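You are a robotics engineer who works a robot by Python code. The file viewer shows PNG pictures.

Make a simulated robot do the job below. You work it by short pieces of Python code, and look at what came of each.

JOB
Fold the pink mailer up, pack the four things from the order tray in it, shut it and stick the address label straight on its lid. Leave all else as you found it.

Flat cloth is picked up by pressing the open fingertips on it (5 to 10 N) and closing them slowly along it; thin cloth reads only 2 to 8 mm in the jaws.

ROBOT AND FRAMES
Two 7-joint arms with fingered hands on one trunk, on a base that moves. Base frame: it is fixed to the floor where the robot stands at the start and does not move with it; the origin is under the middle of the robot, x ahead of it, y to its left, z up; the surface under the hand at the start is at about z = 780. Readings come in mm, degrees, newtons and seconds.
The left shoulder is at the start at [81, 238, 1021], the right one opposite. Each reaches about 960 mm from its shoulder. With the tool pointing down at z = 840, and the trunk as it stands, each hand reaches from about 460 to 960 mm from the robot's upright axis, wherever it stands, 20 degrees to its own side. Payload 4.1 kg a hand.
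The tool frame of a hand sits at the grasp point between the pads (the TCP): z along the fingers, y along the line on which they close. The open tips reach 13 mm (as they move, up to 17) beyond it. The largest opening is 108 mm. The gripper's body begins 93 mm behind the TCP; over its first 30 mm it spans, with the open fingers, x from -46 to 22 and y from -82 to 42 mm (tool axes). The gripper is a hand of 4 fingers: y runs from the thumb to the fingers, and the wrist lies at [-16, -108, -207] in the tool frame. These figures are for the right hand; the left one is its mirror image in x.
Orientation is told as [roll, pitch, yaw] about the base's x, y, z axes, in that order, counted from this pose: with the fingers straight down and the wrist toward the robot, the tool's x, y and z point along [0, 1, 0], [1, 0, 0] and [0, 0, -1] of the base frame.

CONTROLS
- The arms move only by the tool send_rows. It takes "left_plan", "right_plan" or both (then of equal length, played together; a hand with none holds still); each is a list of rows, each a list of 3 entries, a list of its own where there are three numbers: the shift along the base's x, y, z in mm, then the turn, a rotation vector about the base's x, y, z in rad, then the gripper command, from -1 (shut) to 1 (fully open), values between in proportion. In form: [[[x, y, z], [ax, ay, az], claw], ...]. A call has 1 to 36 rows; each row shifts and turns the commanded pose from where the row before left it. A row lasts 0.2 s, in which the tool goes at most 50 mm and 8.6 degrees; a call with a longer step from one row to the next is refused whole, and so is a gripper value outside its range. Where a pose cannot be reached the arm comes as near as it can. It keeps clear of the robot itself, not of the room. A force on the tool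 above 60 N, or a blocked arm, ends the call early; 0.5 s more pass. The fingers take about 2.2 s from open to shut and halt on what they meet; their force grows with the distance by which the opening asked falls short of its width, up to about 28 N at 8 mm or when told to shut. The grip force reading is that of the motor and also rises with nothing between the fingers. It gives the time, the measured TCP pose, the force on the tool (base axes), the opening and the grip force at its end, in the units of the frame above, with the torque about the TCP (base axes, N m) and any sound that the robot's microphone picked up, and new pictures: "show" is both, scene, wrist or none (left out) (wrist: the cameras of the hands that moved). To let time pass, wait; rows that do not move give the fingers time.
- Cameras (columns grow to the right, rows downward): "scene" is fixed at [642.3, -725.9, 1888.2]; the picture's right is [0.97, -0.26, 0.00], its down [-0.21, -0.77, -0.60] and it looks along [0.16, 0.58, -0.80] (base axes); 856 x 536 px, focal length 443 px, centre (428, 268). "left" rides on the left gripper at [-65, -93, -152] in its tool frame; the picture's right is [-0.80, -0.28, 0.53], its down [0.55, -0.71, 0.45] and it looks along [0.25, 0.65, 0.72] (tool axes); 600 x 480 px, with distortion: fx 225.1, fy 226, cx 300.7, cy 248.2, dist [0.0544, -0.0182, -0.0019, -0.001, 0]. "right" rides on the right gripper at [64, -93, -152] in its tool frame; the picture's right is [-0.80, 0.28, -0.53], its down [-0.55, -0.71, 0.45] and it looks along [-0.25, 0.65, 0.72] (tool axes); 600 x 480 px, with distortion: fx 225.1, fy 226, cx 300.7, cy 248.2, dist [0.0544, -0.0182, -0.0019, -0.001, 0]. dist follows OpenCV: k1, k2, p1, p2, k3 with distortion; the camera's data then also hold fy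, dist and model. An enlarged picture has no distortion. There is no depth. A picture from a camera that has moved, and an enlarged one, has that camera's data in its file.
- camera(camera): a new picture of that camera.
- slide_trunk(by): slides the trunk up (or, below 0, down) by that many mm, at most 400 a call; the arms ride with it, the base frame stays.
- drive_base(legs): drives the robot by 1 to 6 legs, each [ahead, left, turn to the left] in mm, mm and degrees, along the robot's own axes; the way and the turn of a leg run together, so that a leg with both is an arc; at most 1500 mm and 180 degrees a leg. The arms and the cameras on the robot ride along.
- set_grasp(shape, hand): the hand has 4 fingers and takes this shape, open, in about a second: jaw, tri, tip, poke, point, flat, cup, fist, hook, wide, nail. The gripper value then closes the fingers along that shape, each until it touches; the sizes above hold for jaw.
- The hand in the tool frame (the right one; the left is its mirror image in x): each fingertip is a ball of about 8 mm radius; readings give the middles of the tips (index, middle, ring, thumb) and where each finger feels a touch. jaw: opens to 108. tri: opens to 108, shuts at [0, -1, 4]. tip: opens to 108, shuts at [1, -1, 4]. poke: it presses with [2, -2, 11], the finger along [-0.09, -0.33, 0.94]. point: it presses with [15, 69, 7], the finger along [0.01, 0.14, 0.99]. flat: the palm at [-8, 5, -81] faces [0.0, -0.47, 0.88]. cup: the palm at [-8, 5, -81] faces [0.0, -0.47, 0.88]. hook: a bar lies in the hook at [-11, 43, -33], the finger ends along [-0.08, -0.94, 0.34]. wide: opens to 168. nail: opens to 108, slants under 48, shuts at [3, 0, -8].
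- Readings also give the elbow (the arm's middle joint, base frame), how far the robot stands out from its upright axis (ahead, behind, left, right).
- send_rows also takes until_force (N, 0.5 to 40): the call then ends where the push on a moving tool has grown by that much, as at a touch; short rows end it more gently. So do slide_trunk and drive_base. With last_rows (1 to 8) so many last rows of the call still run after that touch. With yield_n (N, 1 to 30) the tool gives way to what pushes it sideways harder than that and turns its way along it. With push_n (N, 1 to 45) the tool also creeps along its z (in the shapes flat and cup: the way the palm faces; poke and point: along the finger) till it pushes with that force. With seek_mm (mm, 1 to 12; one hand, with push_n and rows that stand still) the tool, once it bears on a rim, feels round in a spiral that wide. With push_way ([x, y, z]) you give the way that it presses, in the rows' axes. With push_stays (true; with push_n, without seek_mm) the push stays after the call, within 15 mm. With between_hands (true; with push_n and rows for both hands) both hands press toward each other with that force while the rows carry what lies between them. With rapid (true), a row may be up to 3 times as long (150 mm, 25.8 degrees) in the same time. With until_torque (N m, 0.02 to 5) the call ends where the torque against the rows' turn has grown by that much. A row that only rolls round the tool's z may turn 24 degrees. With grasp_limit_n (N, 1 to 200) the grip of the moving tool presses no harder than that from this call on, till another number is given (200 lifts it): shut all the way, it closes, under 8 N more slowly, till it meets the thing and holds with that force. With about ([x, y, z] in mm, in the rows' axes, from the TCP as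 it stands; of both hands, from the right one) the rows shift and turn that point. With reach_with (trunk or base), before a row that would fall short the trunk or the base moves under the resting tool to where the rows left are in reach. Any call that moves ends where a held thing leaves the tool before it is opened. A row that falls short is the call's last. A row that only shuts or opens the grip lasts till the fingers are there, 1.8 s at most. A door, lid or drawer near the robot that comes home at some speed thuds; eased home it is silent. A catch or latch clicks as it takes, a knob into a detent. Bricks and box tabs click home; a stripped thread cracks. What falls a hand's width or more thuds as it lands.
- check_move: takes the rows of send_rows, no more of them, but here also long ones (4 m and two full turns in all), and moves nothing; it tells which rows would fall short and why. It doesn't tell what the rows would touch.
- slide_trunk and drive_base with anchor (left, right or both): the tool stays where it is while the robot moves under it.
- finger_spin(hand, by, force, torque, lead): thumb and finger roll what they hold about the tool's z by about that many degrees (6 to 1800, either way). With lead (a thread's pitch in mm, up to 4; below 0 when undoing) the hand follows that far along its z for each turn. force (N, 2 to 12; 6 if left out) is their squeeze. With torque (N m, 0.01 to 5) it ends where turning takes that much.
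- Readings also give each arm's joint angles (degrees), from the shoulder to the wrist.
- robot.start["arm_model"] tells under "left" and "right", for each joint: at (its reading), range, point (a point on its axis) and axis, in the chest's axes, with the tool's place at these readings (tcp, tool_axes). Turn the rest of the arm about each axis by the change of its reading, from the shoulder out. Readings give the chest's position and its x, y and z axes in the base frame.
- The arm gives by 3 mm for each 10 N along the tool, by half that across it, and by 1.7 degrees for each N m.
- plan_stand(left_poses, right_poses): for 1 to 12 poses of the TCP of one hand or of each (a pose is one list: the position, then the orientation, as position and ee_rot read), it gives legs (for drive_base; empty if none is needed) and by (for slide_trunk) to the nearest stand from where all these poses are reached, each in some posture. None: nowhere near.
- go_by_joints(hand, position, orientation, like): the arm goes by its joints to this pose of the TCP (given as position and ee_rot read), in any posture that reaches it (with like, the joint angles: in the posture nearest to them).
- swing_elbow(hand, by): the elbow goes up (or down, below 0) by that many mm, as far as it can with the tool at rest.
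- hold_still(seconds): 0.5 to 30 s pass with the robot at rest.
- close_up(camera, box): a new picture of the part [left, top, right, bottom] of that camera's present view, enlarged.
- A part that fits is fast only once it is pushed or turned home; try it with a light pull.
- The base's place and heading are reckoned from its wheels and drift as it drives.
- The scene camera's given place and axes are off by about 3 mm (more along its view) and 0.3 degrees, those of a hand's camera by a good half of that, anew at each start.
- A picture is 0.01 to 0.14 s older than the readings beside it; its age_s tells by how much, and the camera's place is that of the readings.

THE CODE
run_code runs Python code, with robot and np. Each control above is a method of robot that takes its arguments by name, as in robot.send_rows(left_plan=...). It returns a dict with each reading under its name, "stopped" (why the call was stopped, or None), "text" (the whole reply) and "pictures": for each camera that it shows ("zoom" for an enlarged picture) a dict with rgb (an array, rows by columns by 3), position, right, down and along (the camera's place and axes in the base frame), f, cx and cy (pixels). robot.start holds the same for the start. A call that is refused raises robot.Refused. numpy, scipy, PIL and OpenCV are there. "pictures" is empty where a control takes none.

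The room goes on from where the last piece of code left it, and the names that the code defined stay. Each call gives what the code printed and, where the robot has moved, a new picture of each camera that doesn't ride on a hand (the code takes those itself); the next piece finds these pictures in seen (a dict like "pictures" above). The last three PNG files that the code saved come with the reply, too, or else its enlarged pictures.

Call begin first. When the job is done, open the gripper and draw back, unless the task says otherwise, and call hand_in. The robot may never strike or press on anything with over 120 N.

Request:
begin()

```text
The code runs in /workdir/runs/start0.
time: 0.0
left_position: [506.5, 447.3, 1056.3]
left_ee_rot: [-0.1, 0.2, 0.0]
left_contact_force: [0.7, -1.0, -0.4]
left_wrist_torque: [0.01, -0.02, -0.01]
left_gripper_width: 107.7
left_grip_force: 0.0
left_shape: jaw
left_fingertips: [[-8.8, 61.0, 3.6], [9.7, 62.3, 3.6], [27.1, 61.7, -0.3], [7.3, -60.8, 1.3]]
left_joint angles: [28.3, 96.5, 8.6, 123.8, 91.8, -87.3, 42.4]
left_elbow: [138.4, 610.6, 1090.0]
right_position: [553.9, -98.7, 1051.7]
right_ee_rot: [-0.1, 0.1, 0.0]
right_contact_force: [-0.2, -0.6, 0.3]
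right_wrist_torque: [0.0, -0.01, -0.02]
right_gripper_width: 107.5
right_grip_force: 0.0
right_shape: jaw
right_fingertips: [[8.2, 60.3, 3.6], [-10.6, 62.4, 3.6], [-27.5, 61.9, 0.1], [-6.7, -60.4, 2.0]]
right_joint angles: [96.5, 56.5, -51.1, 106.1, -102.0, 100.7, -112.7]
right_elbow: [397.2, -429.9, 1159.1]
trunk travel left (down, up): [-525.0, 415.0]
robot x, y, heading: [0.1, -1.4, 0.1]
stands out: [635.0, 289.0, 687.0, 503.0]
chest position: [4.1, 0.8, 1018.6]
chest axes: [[1.0, 0.0, -0.0034], [0.0, 1.0, -0.0012], [0.0034, 0.0012, 1.0]]
at 0 s; pictures: scene
```

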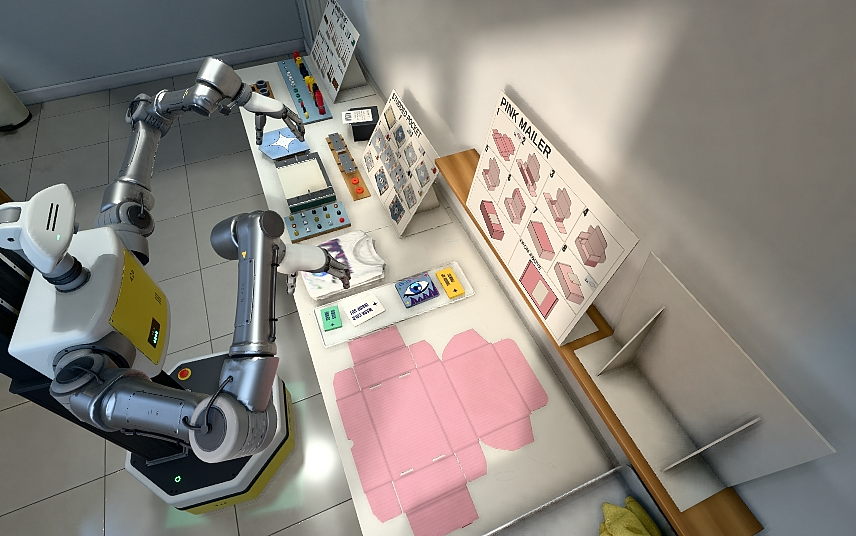

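```python
import cv2, json
from PIL import Image
print(robot.start.keys())
def save(p,name):
    Image.fromarray(p['rgb']).save(name)
r=robot.close_up(camera='scene',box=[455,80,645,350]); save(r['pictures']['zoom'],'a.png'); print(r['text'])
r=robot.close_up(camera='scene',box=[290,220,490,360]); save(r['pictures']['zoom'],'b.png')
r=robot.close_up(camera='scene',box=[310,310,570,536]); save(r['pictures']['zoom'],'c.png')
print(robot.start['arm_model'])
```

```text
dict_keys(['stopped', 'text', 'time', 'left_position', 'left_ee_rot', 'left_contact_force', 'left_wrist_torque', 'left_gripper_width', 'left_grip_force', 'left_shape', 'left_fingertips', 'left_joint angles', 'left_elbow', 'right_position', 'right_ee_rot', 'right_contact_force', 'right_wrist_torque', 'right_gripper_width', 'right_grip_force', 'right_shape', 'right_fingertips', 'right_joint angles', 'right_elbow', 'trunk travel left (down, up)', 'robot x, y, heading', 'stands out', 'chest position', 'chest axes', 'pictures', 'arm_model'])
1.99 times; it has an f, cx and cy of its own
{'left': {'at': [28.3, 96.47, 8.56, 123.77, 91.84, -87.26, 42.39], 'range': [[-66.0, 170.0], [-23.0, 147.0], [-147.0, 147.0], [2.0, 144.0], [-164.0, 164.0], [-115.0, 115.0], [-172.0, 172.0]], 'point': [[66.6, 164.4, 0.7], [76.9, 237.3, 3.3], [86.9, 350.6, 18.9], [135.7, 610.4, 73.5], [217.0, 562.4, 130.4], [390.2, 459.2, 248.7], [423.5, 459.3, 205.0]], 'axis': [[0.001, -0.955, -0.2967], [0.8789, -0.1406, 0.4557], [-0.0878, -0.9869, -0.1353], [0.5944, 0.0571, -0.8021], [-0.6157, 0.674, -0.4083], [-0.5361, -0.738, -0.4098], [-0.6063, -0.0012, 0.7952]], 'slides': [False, False, False, False, False, False, False], 'tcp': [499.6, 443.3, 42.4], 'tool_axes': [[0.0, 1.0, 0.0015], [1.0, 0.0, 0.0057], [0.0057, 0.0015, -1.0]]}, 'right': {'at':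 [96.46, 56.53, -51.15, 106.11, -102.04, 100.7, -112.72], 'range': [[-66.0, 170.0], [-23.0, 147.0], [-147.0, 147.0], [2.0, 144.0], [-164.0, 164.0], [-115.0, 115.0], [-172.0, 172.0]], 'point': [[66.6, -166.9, 0.3], [88.1, -233.3, 23.4], [176.2, -300.0, 54.7], [395.2, -431.0, 142.6], [442.1, -346.1, 195.0], [436.7, -117.5, 243.6], [470.0, -117.5, 199.9]], 'axis': [[-0.001, -0.9557, 0.2944], [0.1157, -0.2925, -0.9492], [0.7676, -0.5802, 0.2723], [-0.4856, -0.249, 0.838], [0.1889, 0.906, 0.3787], [-0.7335, 0.3866, -0.559], [0.6065, 0.001, -0.7951]], 'slides': [False, False, False, False, False, False, False], 'tcp': [546.1, -101.1, 37.3], 'tool_axes': [[-0.0002, 1.0, 0.0011], [1.0, 0.0002, 0.0059], [0.0059, 0.0011, -1.0]]}}
at 0 s; pictures: a.png, b.png, c.png
```

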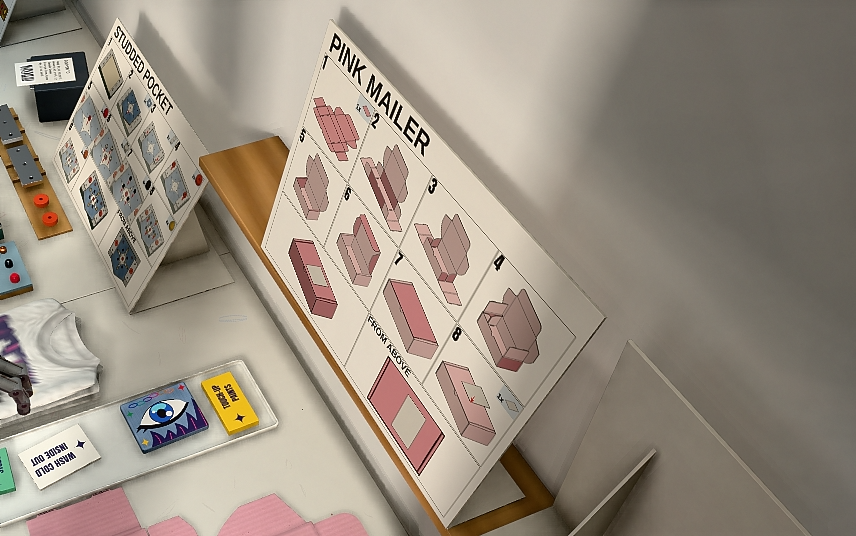

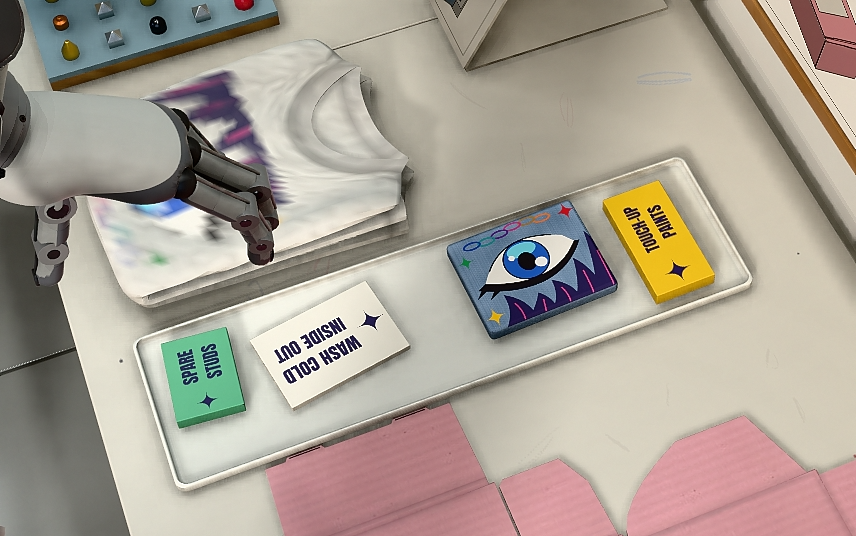

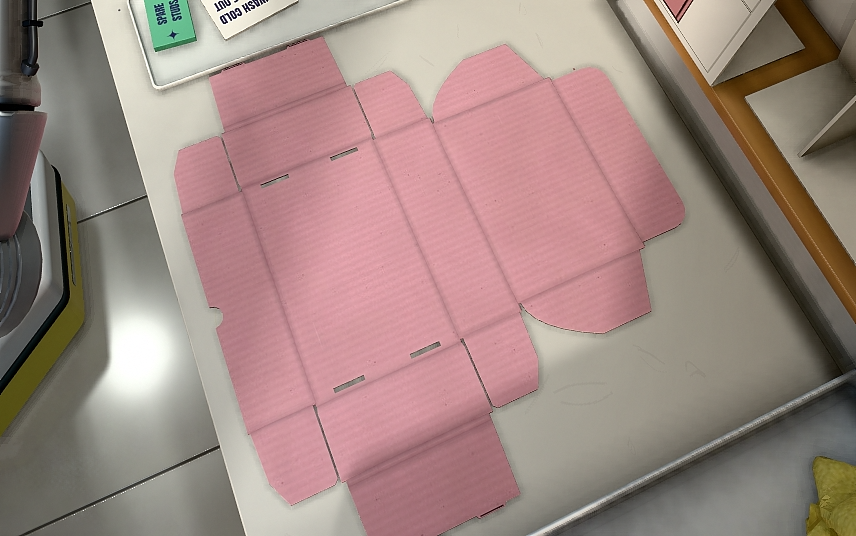

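```python
def ray(p,u,v):
    if 'dist' in p and p.get('dist') is not None:
        K=np.array([[p['f'],0,p['cx']],[0,p.get('fy',p['f']),p['cy']],[0,0,1.]])
        xy=cv2.undistortPoints(np.array([[[u,v]]],float),K,np.array(p['dist'],float))[0,0]
    else:
        xy=[(u-p['cx'])/p['f'],(v-p['cy'])/p['f']]
    return np.array(p['position'],float), xy[0]*np.array(p['right'])+xy[1]*np.array(p['down'])+np.array(p['along'])
def onz(p,u,v,z):
    o,d=ray(p,u,v); return o+d*(z-o[2])/d[2]
def proj(p,P):
    P=np.asarray(P,float); sh=P.shape[:-1]; d=P.reshape(-1,3)-np.array(p['position'])
    zc=d@np.array(p['along']); zc=np.where(zc<1,np.nan,zc)
    x=d@np.array(p['right'])/zc; y=d@np.array(p['down'])/zc
    if p.get('dist') is not None:
        k1,k2,p1,p2,k3=p['dist']; r2=x*x+y*y; r2=np.where(r2>3.3,np.nan,r2)
        f=1+k1*r2+k2*r2**2+k3*r2**3
        x,y=x*f+2*p1*x*y+p2*(r2+2*x*x), y*f+p1*(r2+2*y*y)+2*p2*x*y
    return np.stack([p['f']*x+p['cx'],p.get('fy',p['f'])*y+p['cy']],-1).reshape(sh+(2,))
def ortho(p,xr,yr,z,s=1.5,grid=50,name=None):
    # up = +x, left=+y
    H=int((xr[1]-xr[0])*s); W=int((yr[1]-yr[0])*s)
    vv,uu=np.mgrid[0:H,0:W]
    P=np.stack([xr[1]-vv/s,yr[1]-uu/s,np.full(vv.shape,float(z))],-1)
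    uv=np.nan_to_num(proj(p,P),nan=-10).astype(np.float32)
    im=cv2.remap(p['rgb'],uv[...,0],uv[...,1],cv2.INTER_CUBIC)
    im=np.ascontiguousarray(im)
    if grid:
        for x in np.arange(np.ceil(xr[0]/grid)*grid,xr[1],grid):
            v=int((xr[1]-x)*s)
            cv2.putText(im,str(int(x)),(2,v-2),0,0.4,(0,0,255),1)
            for y in np.arange(np.ceil(yr[0]/grid)*grid,yr[1],grid):
                u=int((yr[1]-y)*s); cv2.drawMarker(im,(u,v),(0,0,255),cv2.MARKER_CROSS,7,1)
        for y in np.arange(np.ceil(yr[0]/grid)*grid,yr[1],grid):
            u=int((yr[1]-y)*s); cv2.putText(im,str(int(y)),(u-14,12),0,0.4,(0,0,255),1)
    if name: Image.fromarray(im).save(name)
    return im
sc=robot.start['pictures']['scene']; print({k:v for k,v in sc.items() if k!='rgb'})
z1=robot.close_up(camera='scene',box=[470,90,600,220])['pictures']['zoom']
z2=robot.close_up(camera='scene',box=[460,170,640,345])['pictures']['zoom']
print({k:v for k,v in z2.items() if k!='rgb'})
save(z1,'a.png'); save(z2,'b.png')
z3=robot.close_up(camera='scene',box=[280,230,600,536])['pictures']['zoom']
ortho(z3,(400,1050),(-780,20),780,1.4,50,'c.png');
```

```text
{'position': array([ 642.3, -725.9, 1888.2]), 'right': array([ 0.9658, -0.2592,  0.    ]), 'down': array([-0.2075, -0.7731, -0.5994]), 'along': array([ 0.1554,  0.5789, -0.8004]), 'f': 443.2, 'cx': 428.0, 'cy': 268.0, 'age_s': 0.095}
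{'position': array([ 642.3, -725.9, 1888.2]), 'right': array([ 0.9658, -0.2592,  0.    ]), 'down': array([-0.2075, -0.7731, -0.5994]), 'along': array([ 0.1554,  0.5789, -0.8004]), 'f': 1357.5, 'cx': 54.3, 'cy': 300.2, 'age_s': 0.095}
at 0 s; pictures: a.png, b.png, c.png
```

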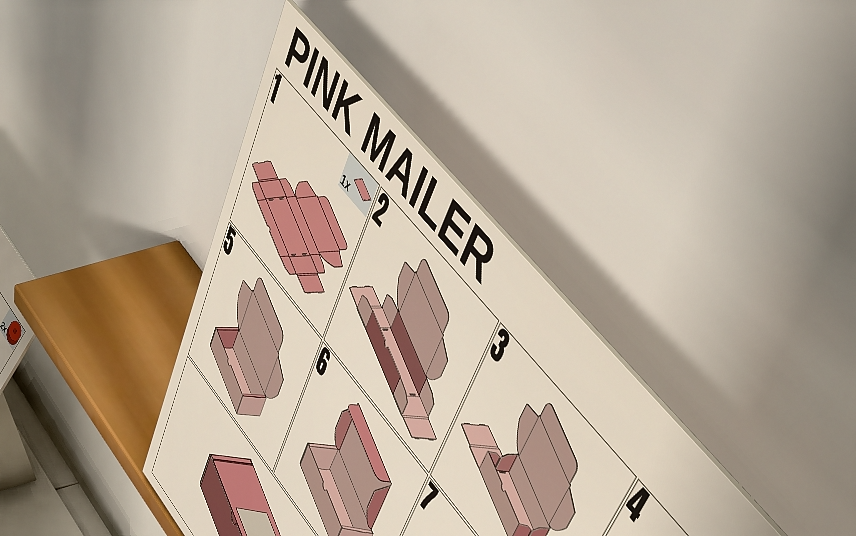

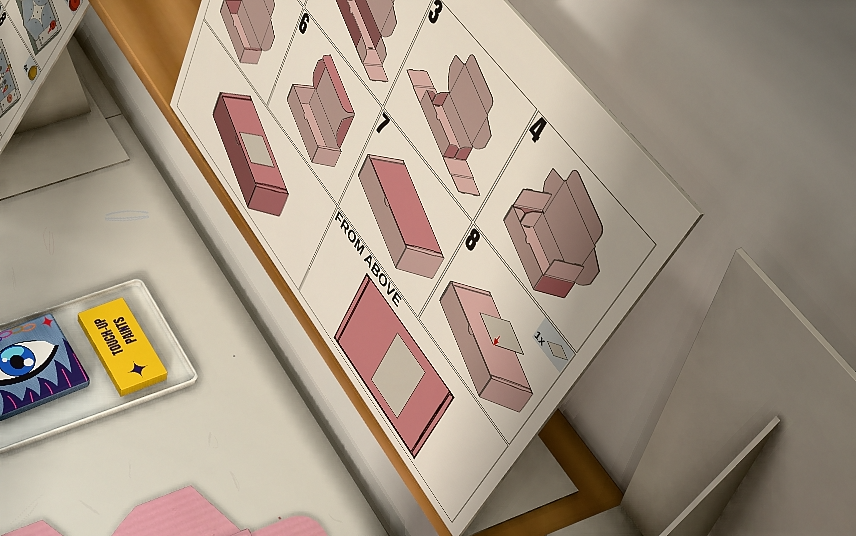

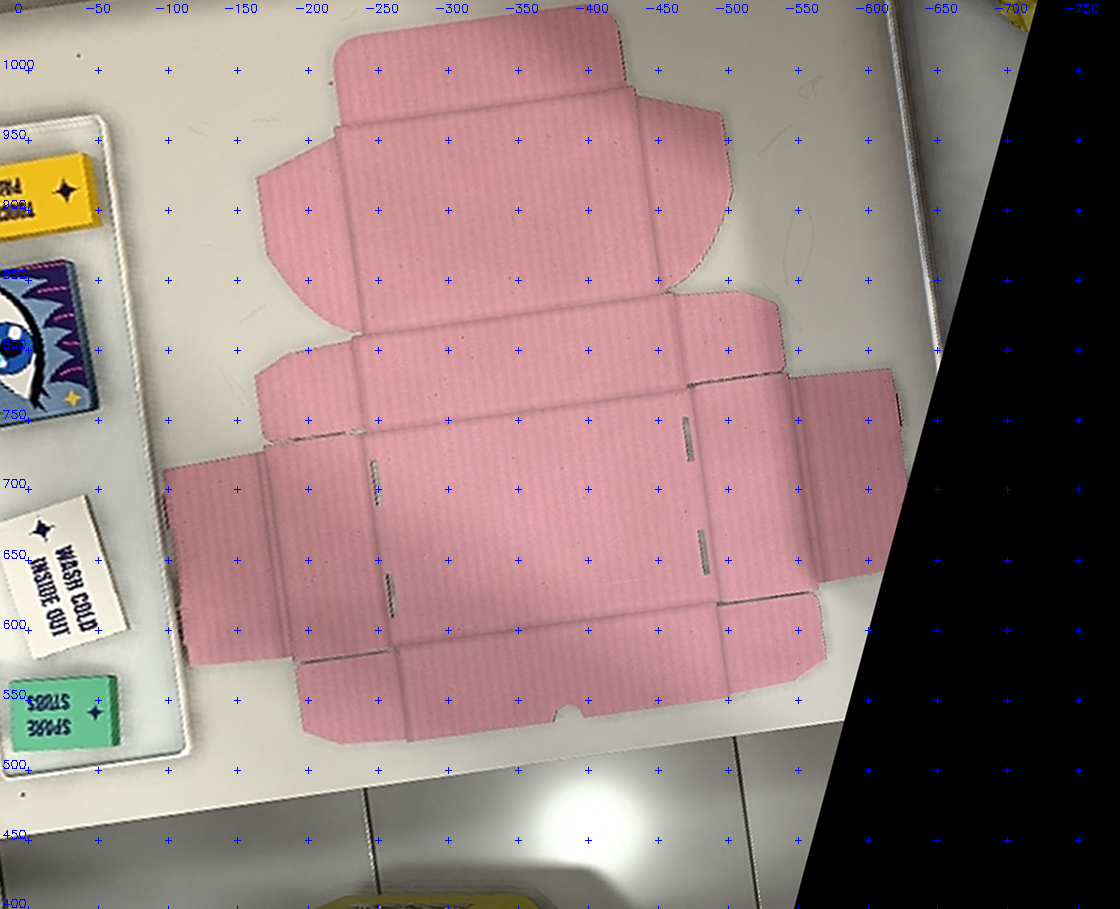

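```python
def zoompix(z,u,v):
    return ((u-428)/443.2*z['f']+z['cx'], (v-268)/443.2*z['f']+z['cy'])
src=np.float32([[504,90],[638.5,240],[558,347],[466,204]])
W,H=1600,1200
Hm=cv2.getPerspectiveTransform(np.float32([[0,0],[W,0],[W,H],[0,H]]),src)
vv,uu=np.mgrid[0:H,0:W]
pts=cv2.perspectiveTransform(np.stack([uu,vv],-1).astype(np.float32),Hm)
out=np.zeros((H,W,3),np.uint8)
for (l,t) in [(460,85),(460,160),(540,160),(460,235),(540,235),(500,275),(540,110)]:
    z=robot.close_up(camera='scene',box=[l,t,l+140,t+87])['pictures']['zoom']
    u,v=zoompix(z,pts[...,0],pts[...,1])
    m=(u>1)&(v>1)&(u<854)&(v<534)
    im=cv2.remap(z['rgb'],u.astype(np.float32),v.astype(np.float32),cv2.INTER_CUBIC)
    out[m]=im[m]
Image.fromarray(out).save('a.png')
z=robot.close_up(camera='scene',box=[310,80,410,150])['pictures']['zoom']; save(z,'b.png'); zl=z
ortho(sc,(300,1300),(-900,1200),780,0.7,100,'c.png');
```

```text
at 0 s; pictures: a.png, b.png, c.png
```

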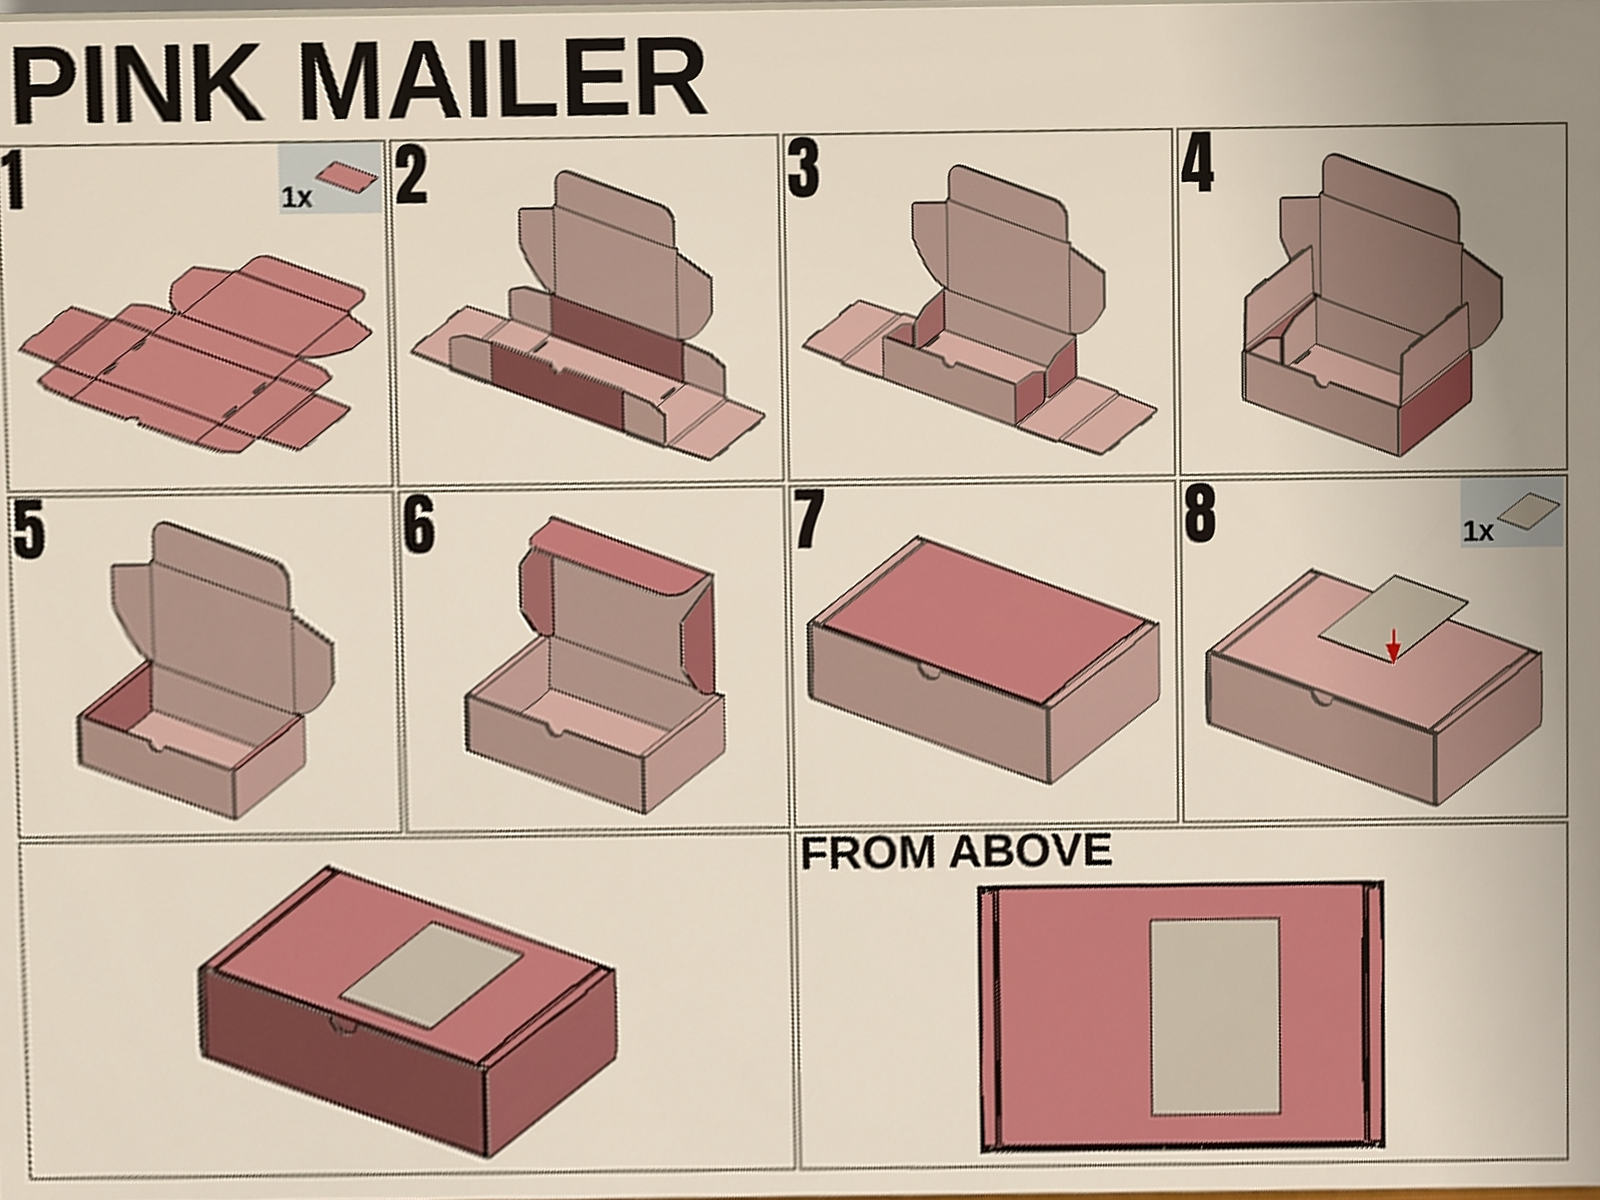

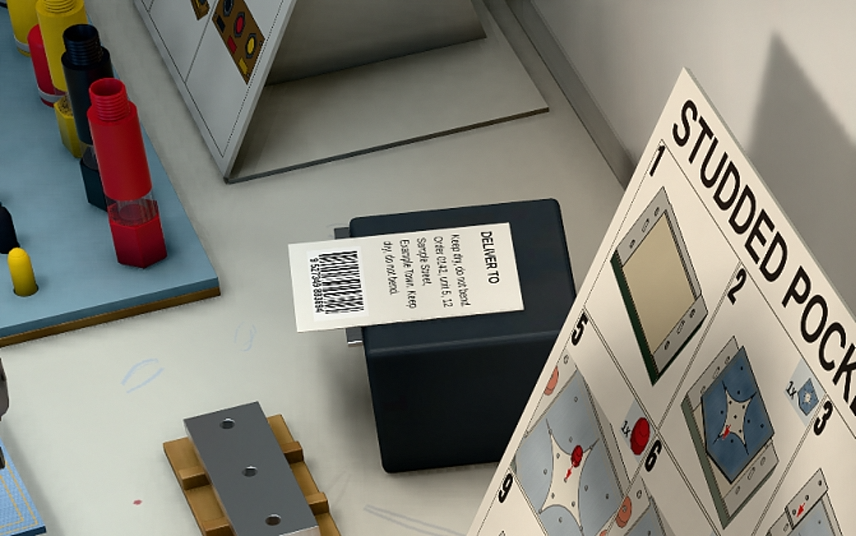

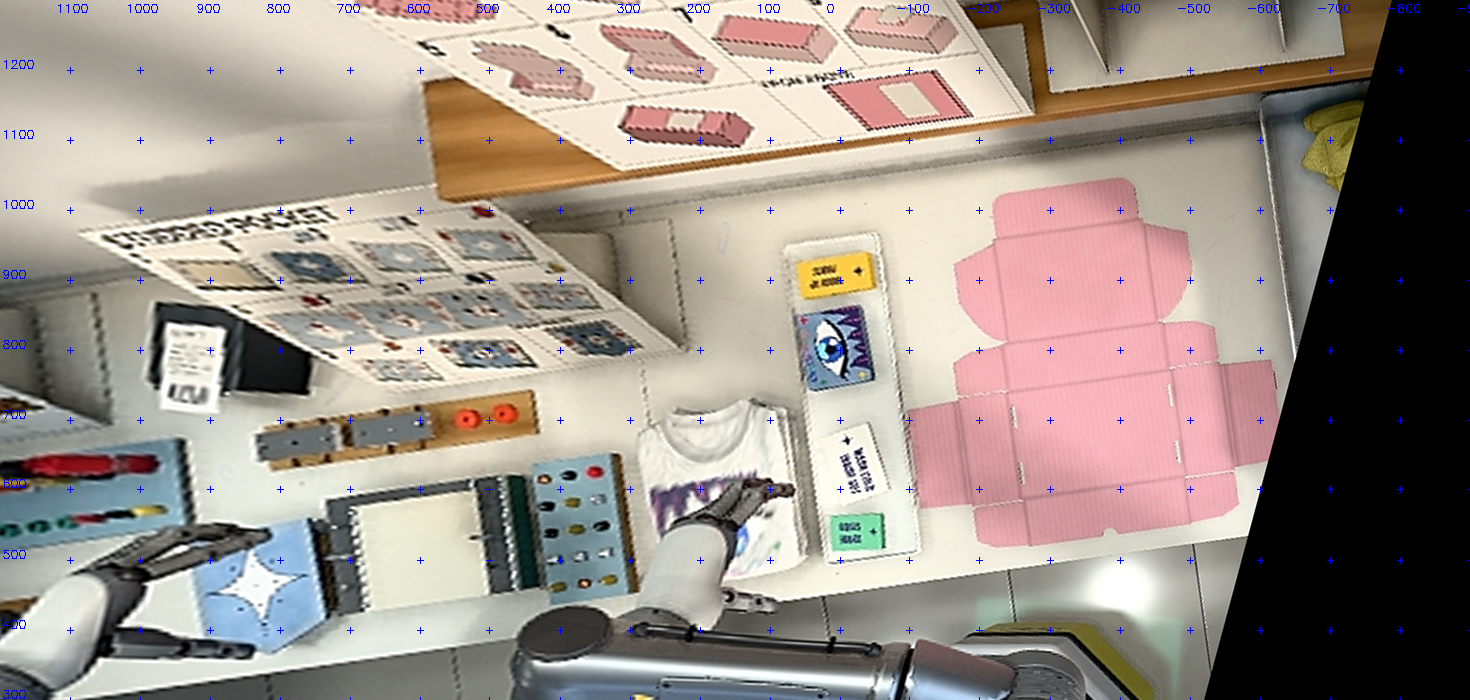

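```python
import time
from scipy.spatial.transform import Rotation as Rot, Slerp
R0=np.array([[0,1,0],[1,0,0],[0,0,-1.]]).T
def e2R(e): return Rot.from_euler('xyz',e,degrees=True).as_matrix()@R0
def R2e(R): return Rot.from_matrix(R@R0.T).as_euler('xyz',degrees=True)
S=dict(robot.start)
grip={'left':1.0,'right':1.0}
def upd(r):
    for k,v in r.items():
        if k not in('pictures',): S[k]=v
    return r
def pose(h): return np.array(S[h+'_position'],float), e2R(S[h+'_ee_rot'])
np.set_printoptions(precision=1,suppress=True,linewidth=150)
pl=robot.camera(camera='left'); print(pl['text']); pl=pl['pictures']['left']; save(pl,'a.png')
pr=robot.camera(camera='right')['pictures']['right']; save(pr,'b.png')
print({k:v for k,v in pr.items() if k!='rgb'})
```

```text
taken
{'position': array([ 462. ,  -35.1, 1203.7]), 'right': array([ 0.3, -0.8,  0.5]), 'down': array([-0.7, -0.5, -0.4]), 'along': array([ 0.6, -0.2, -0.7]), 'f': 225.1, 'cx': 300.7, 'cy': 248.2, 'fy': 226.0, 'dist': array([ 0.1, -0. , -0. , -0. ,  0. ]), 'model': 'radial', 'age_s': 0.092}
at 0 s; pictures: a.png, b.png
```

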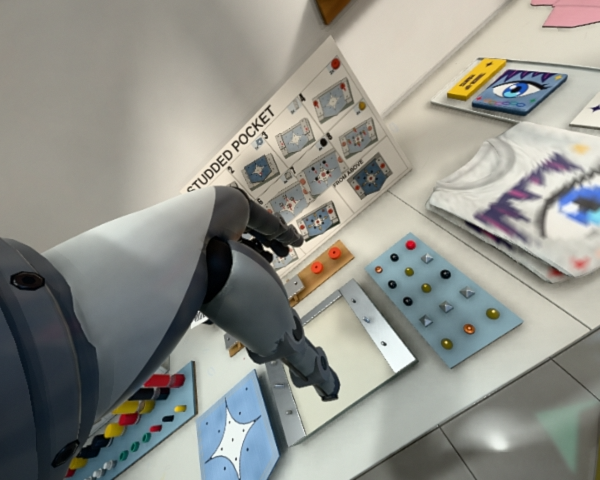

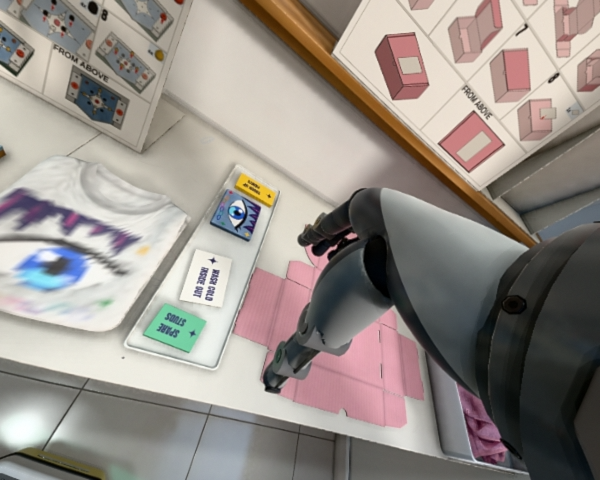

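```python
np.set_printoptions(precision=2,suppress=True,linewidth=150)
def mkrows(p0,Ra,g0,wps,step=40,ang=7.5):
    # wps: list of (p,R,g[,n])
    rows=[];p=np.array(p0,float);R=Ra;g=g0
    for w in wps:
        p1=p if w[0] is None else np.array(w[0],float); R1=R if w[1] is None else w[1]; g1=g if w[2] is None else w[2]
        rv=Rot.from_matrix(R1@R.T).as_rotvec(); d=p1-p
        n=max(1,int(np.ceil(np.linalg.norm(d)/step)),int(np.ceil(np.degrees(np.linalg.norm(rv))/ang)))
        if len(w)>3: n=max(n,w[3])
        for i in range(n): rows.append([(d/n).tolist(),(rv/n).tolist(),float(g+(g1-g)*(i+1)/n)])
        p,R,g=p1,R1,g1
    return rows
def rep(h=None):
    for hh in ([h] if h else ['left','right']):
        print(hh,'p',S[hh+'_position'],'e',S[hh+'_ee_rot'],'F',S[hh+'_contact_force'],'w',S[hh+'_gripper_width'],'gf',S[hh+'_grip_force'])
last=None
def send(plans,**kw):
    global last
    n=max(len(v) for v in plans.values())
    for h in plans:
        while len(plans[h])<n: plans[h].append([[0,0,0],[0,0,0],plans[h][-1][2]])
    for i in range(0,n,36):
        r=upd(robot.send_rows(**{h+'_plan':v[i:i+36] for h,v in plans.items()},**kw)); last=r
        for h,v in plans.items(): grip[h]=v[i:i+36][-1][2]
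        extra=[l for l in r['text'].split('\n') if not l.startswith(('time','left_','right_','trunk travel','robot x','stands out','chest '))]
        if r['stopped'] or extra: print('>>',r['stopped'],extra)
        if r['stopped']: break
    return r
def path(h,wps,step=40,ang=7.5,quiet=False,**kw):
    p,R=pose(h); r=send({h:mkrows(p,R,grip[h],wps,step,ang)},**kw)
    if not quiet: rep(h)
    return r
def go(h,p=None,R=None,g=None,n=1,**kw): return path(h,[(p,R,g,n)],**kw)
def chk(h,wps):
    p,R=pose(h); rows=mkrows(p,R,grip[h],wps,1e4,1e4)
    r=robot.check_move(**{h+'_plan':rows}); print(r['text']); return r
def cam(c,name=None):
    p=robot.camera(camera=c)['pictures'][c]
    if name: save(p,name)
    return p
def zoom(c,box,name=None):
    p=robot.close_up(camera=c,box=[int(b) for b in box])['pictures']['zoom']
    if name: save(p,name)
    return p
chk('right',[([400,-350,1080],e2R([0,0,-70]),None)])
```

```text
every row is in reach
right fingertips at the last pose, as now bent (base frame): [[428.0, -405.0, 1077.0], [410.0, -413.0, 1077.0], [393.0, -419.0, 1081.0], [371.0, -296.0, 1079.0]]
at 0 s; pictures: scene
```

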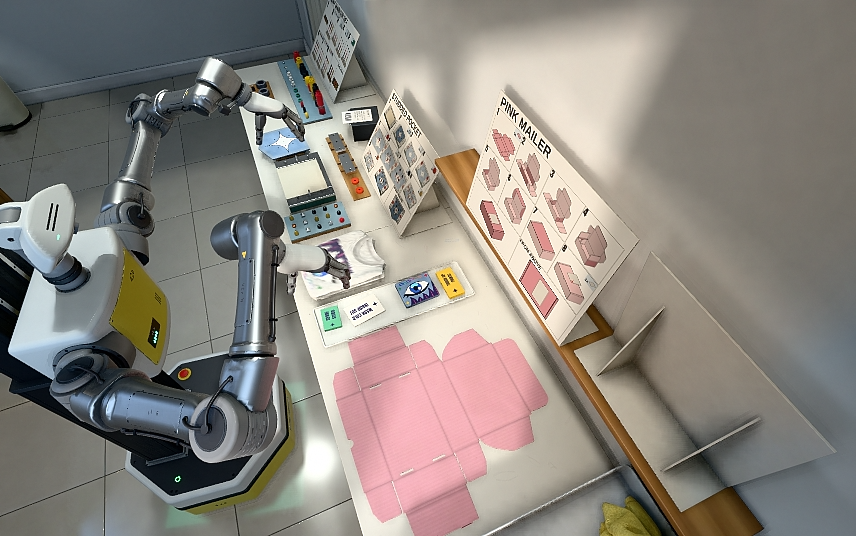

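```python
go('right',[480,-400,1080],e2R([0,0,-70]))
p=cam('right','a.png')
ortho(p,(-600,1200),(-1800,200),0,0.45,200,'b.png');print(last['text'])
```

```text
>> None ["right joints allow a turn about the tool's z of: [70.0, -80.0]"]
right p [476.9, -399.5, 1079.6] e [0.0, -0.2, -69.9] F [-1.2, 0.0, -0.2] w 107.5 gf 0.0
time: 2.6
left_position: [508.0, 444.1, 1055.0]
left_ee_rot: [-0.1, 0.2, 0.0]
left_contact_force: [-1.1, 0.0, -0.1]
left_wrist_torque: [-0.02, -0.02, 0.0]
left_gripper_width: 107.7
left_grip_force: 0.1
left_shape: jaw
left_fingertips: [[-8.8, 61.0, 3.6], [9.7, 62.3, 3.6], [27.1, 61.7, -0.3], [7.3, -60.8, 1.3]]
left_joint angles: [28.7, 96.5, 7.9, 123.5, 91.9, -87.1, 42.3]
left_elbow: [140.1, 611.1, 1090.6]
right_position: [476.9, -399.5, 1079.6]
right_ee_rot: [0.0, -0.2, -69.9]
right_contact_force: [-1.2, 0.0, -0.2]
right_wrist_torque: [0.01, -0.06, 0.0]
right_gripper_width: 107.5
right_grip_force: 0.0
right_shape: jaw
right_fingertips: [[8.2, 60.3, 3.6], [-10.6, 62.4, 3.6], [-27.5, 61.9, 0.1], [-6.7, -60.4, 2.0]]
right_joint angles: [126.3, 90.6, -95.0, 108.6, -93.5, 114.6, -79.1]
right_elbow: [199.9, -545.9, 1232.3]
right joints allow a turn about the tool's z of: [70.0, -80.0]
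trunk travel left (down, up): [-525.0, 415.0]
robot x, y, heading: [0.1, -1.4, 0.1]
stands out: [589.0, 289.0, 686.0, 628.0]
chest position: [3.0, 0.3, 1018.0]
chest axes: [[1.0, 0.0, -0.003], [0.0, 1.0, -0.0006], [0.003, 0.0006, 1.0]]
at 3 s; pictures: scene, a.png, b.png
```

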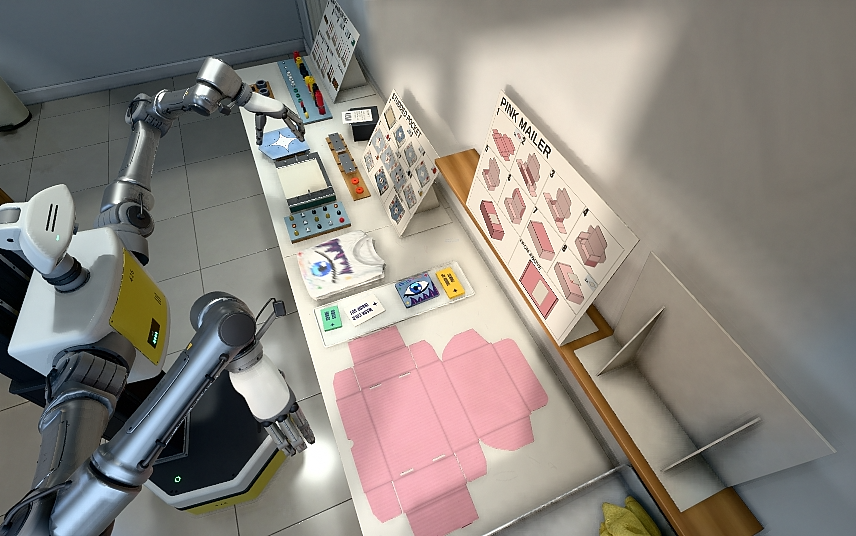

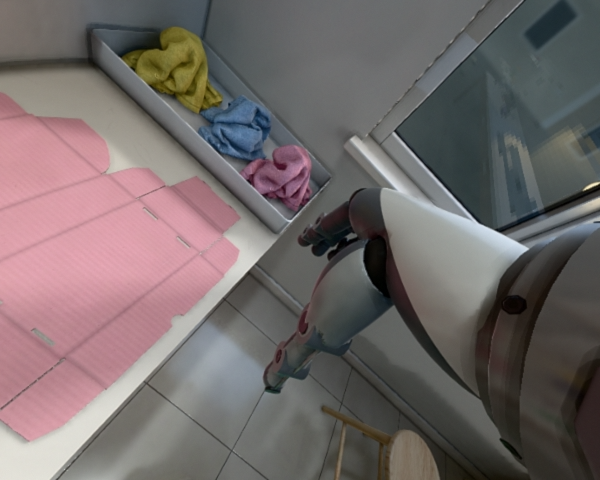

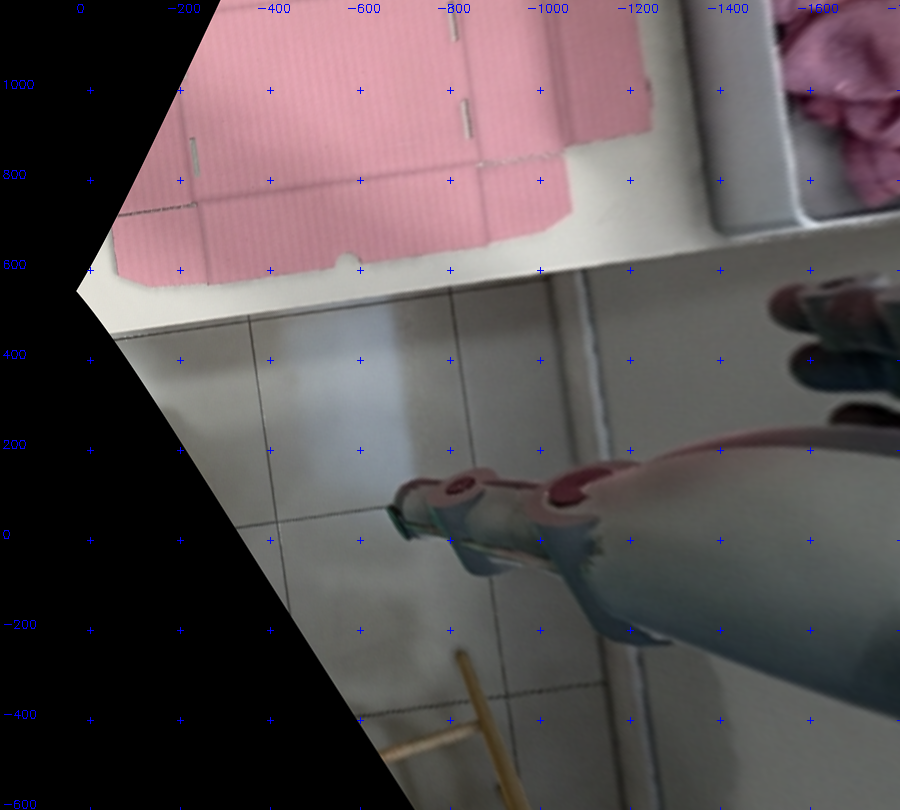

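```python
print(onz(p,410,440,450),onz(p,410,440,600),onz(p,323,407,0), onz(p,352,143,900))
go('right',[560,-400,900],e2R([0,0,-30]))
p1=cam('right','a.png')
zoom('right',[60,100,300,292],'b.png')
zoom('right',[0,200,300,440],'c.png');
```

```text
[-381.58 -817.62  450.  ] [-210.63 -716.2   600.  ] [-253.89 -828.16    0.  ] [  665.05 -1165.82   900.  ]
>> None ["right joints allow a turn about the tool's z of: [300.0, -40.0]"]
right p [562.8, -402.5, 898.8] e [0.1, 0.4, -30.0] F [-0.8, -0.6, 0.4] w 107.5 gf 0.0
at 4 s; pictures: scene, a.png, b.png, c.png
```

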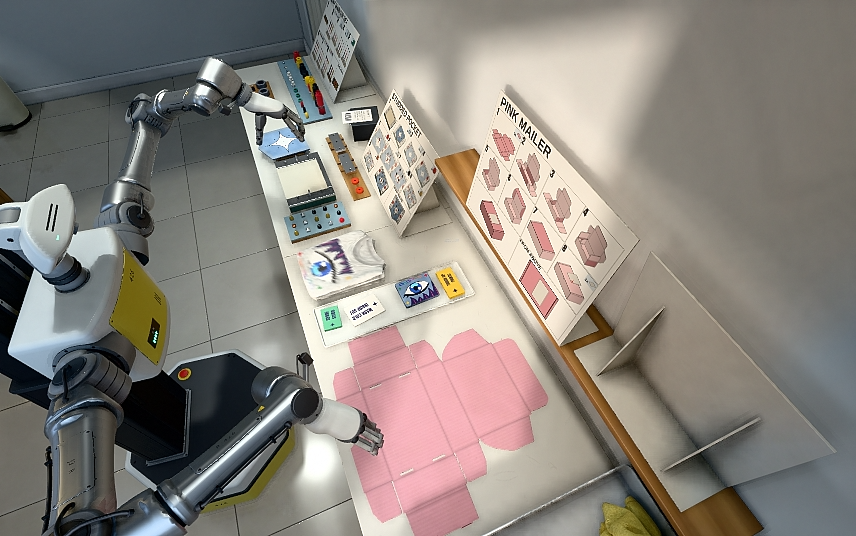

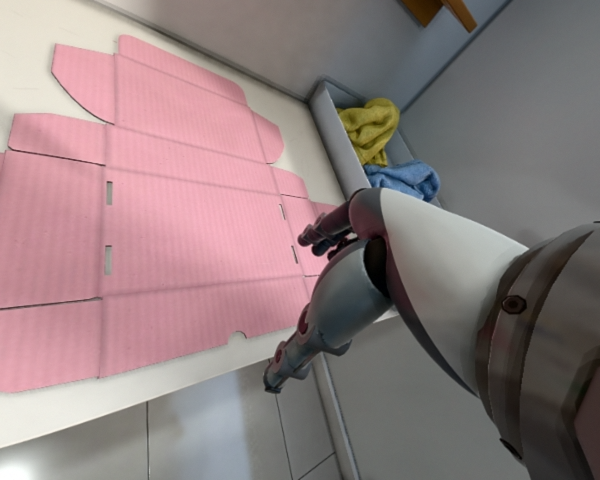

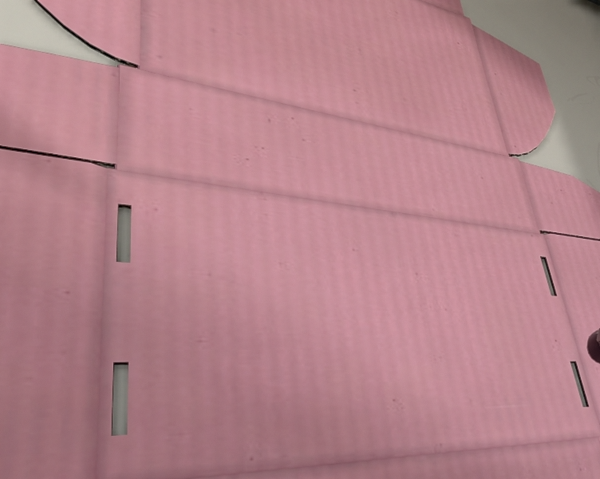

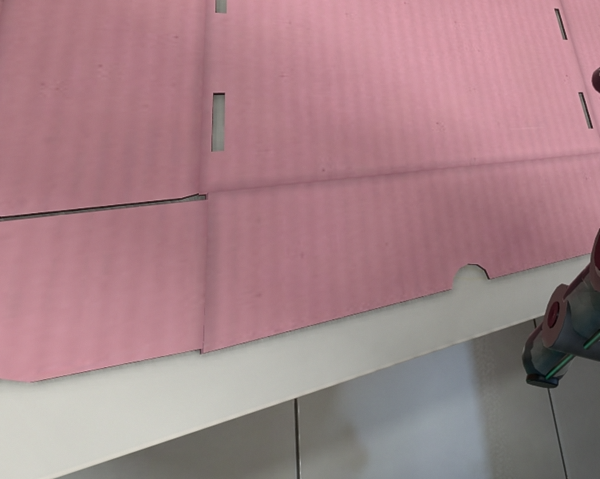

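```python
z3=zoom('scene',[310,310,570,536])
ortho(z3,(480,1080),(-700,-60),782,1.6,50,'a.png')
go('right',[560,-480,930],e2R([0,0,-20]))
p2=cam('right')
ortho(p2,(480,1080),(-700,-60),782,1.6,50,'b.png');
ortho(p1,(480,1080),(-700,-60),782,1.6,50,'c.png');
```

```text
>> None ["right joints allow a turn about the tool's z of: [320.0, -20.0]"]
right p [560.2, -477.5, 931.5] e [0.0, -0.3, -19.9] F [0.3, 0.4, -0.3] w 107.5 gf 0.1
at 6 s; pictures: scene, a.png, b.png, c.png
```

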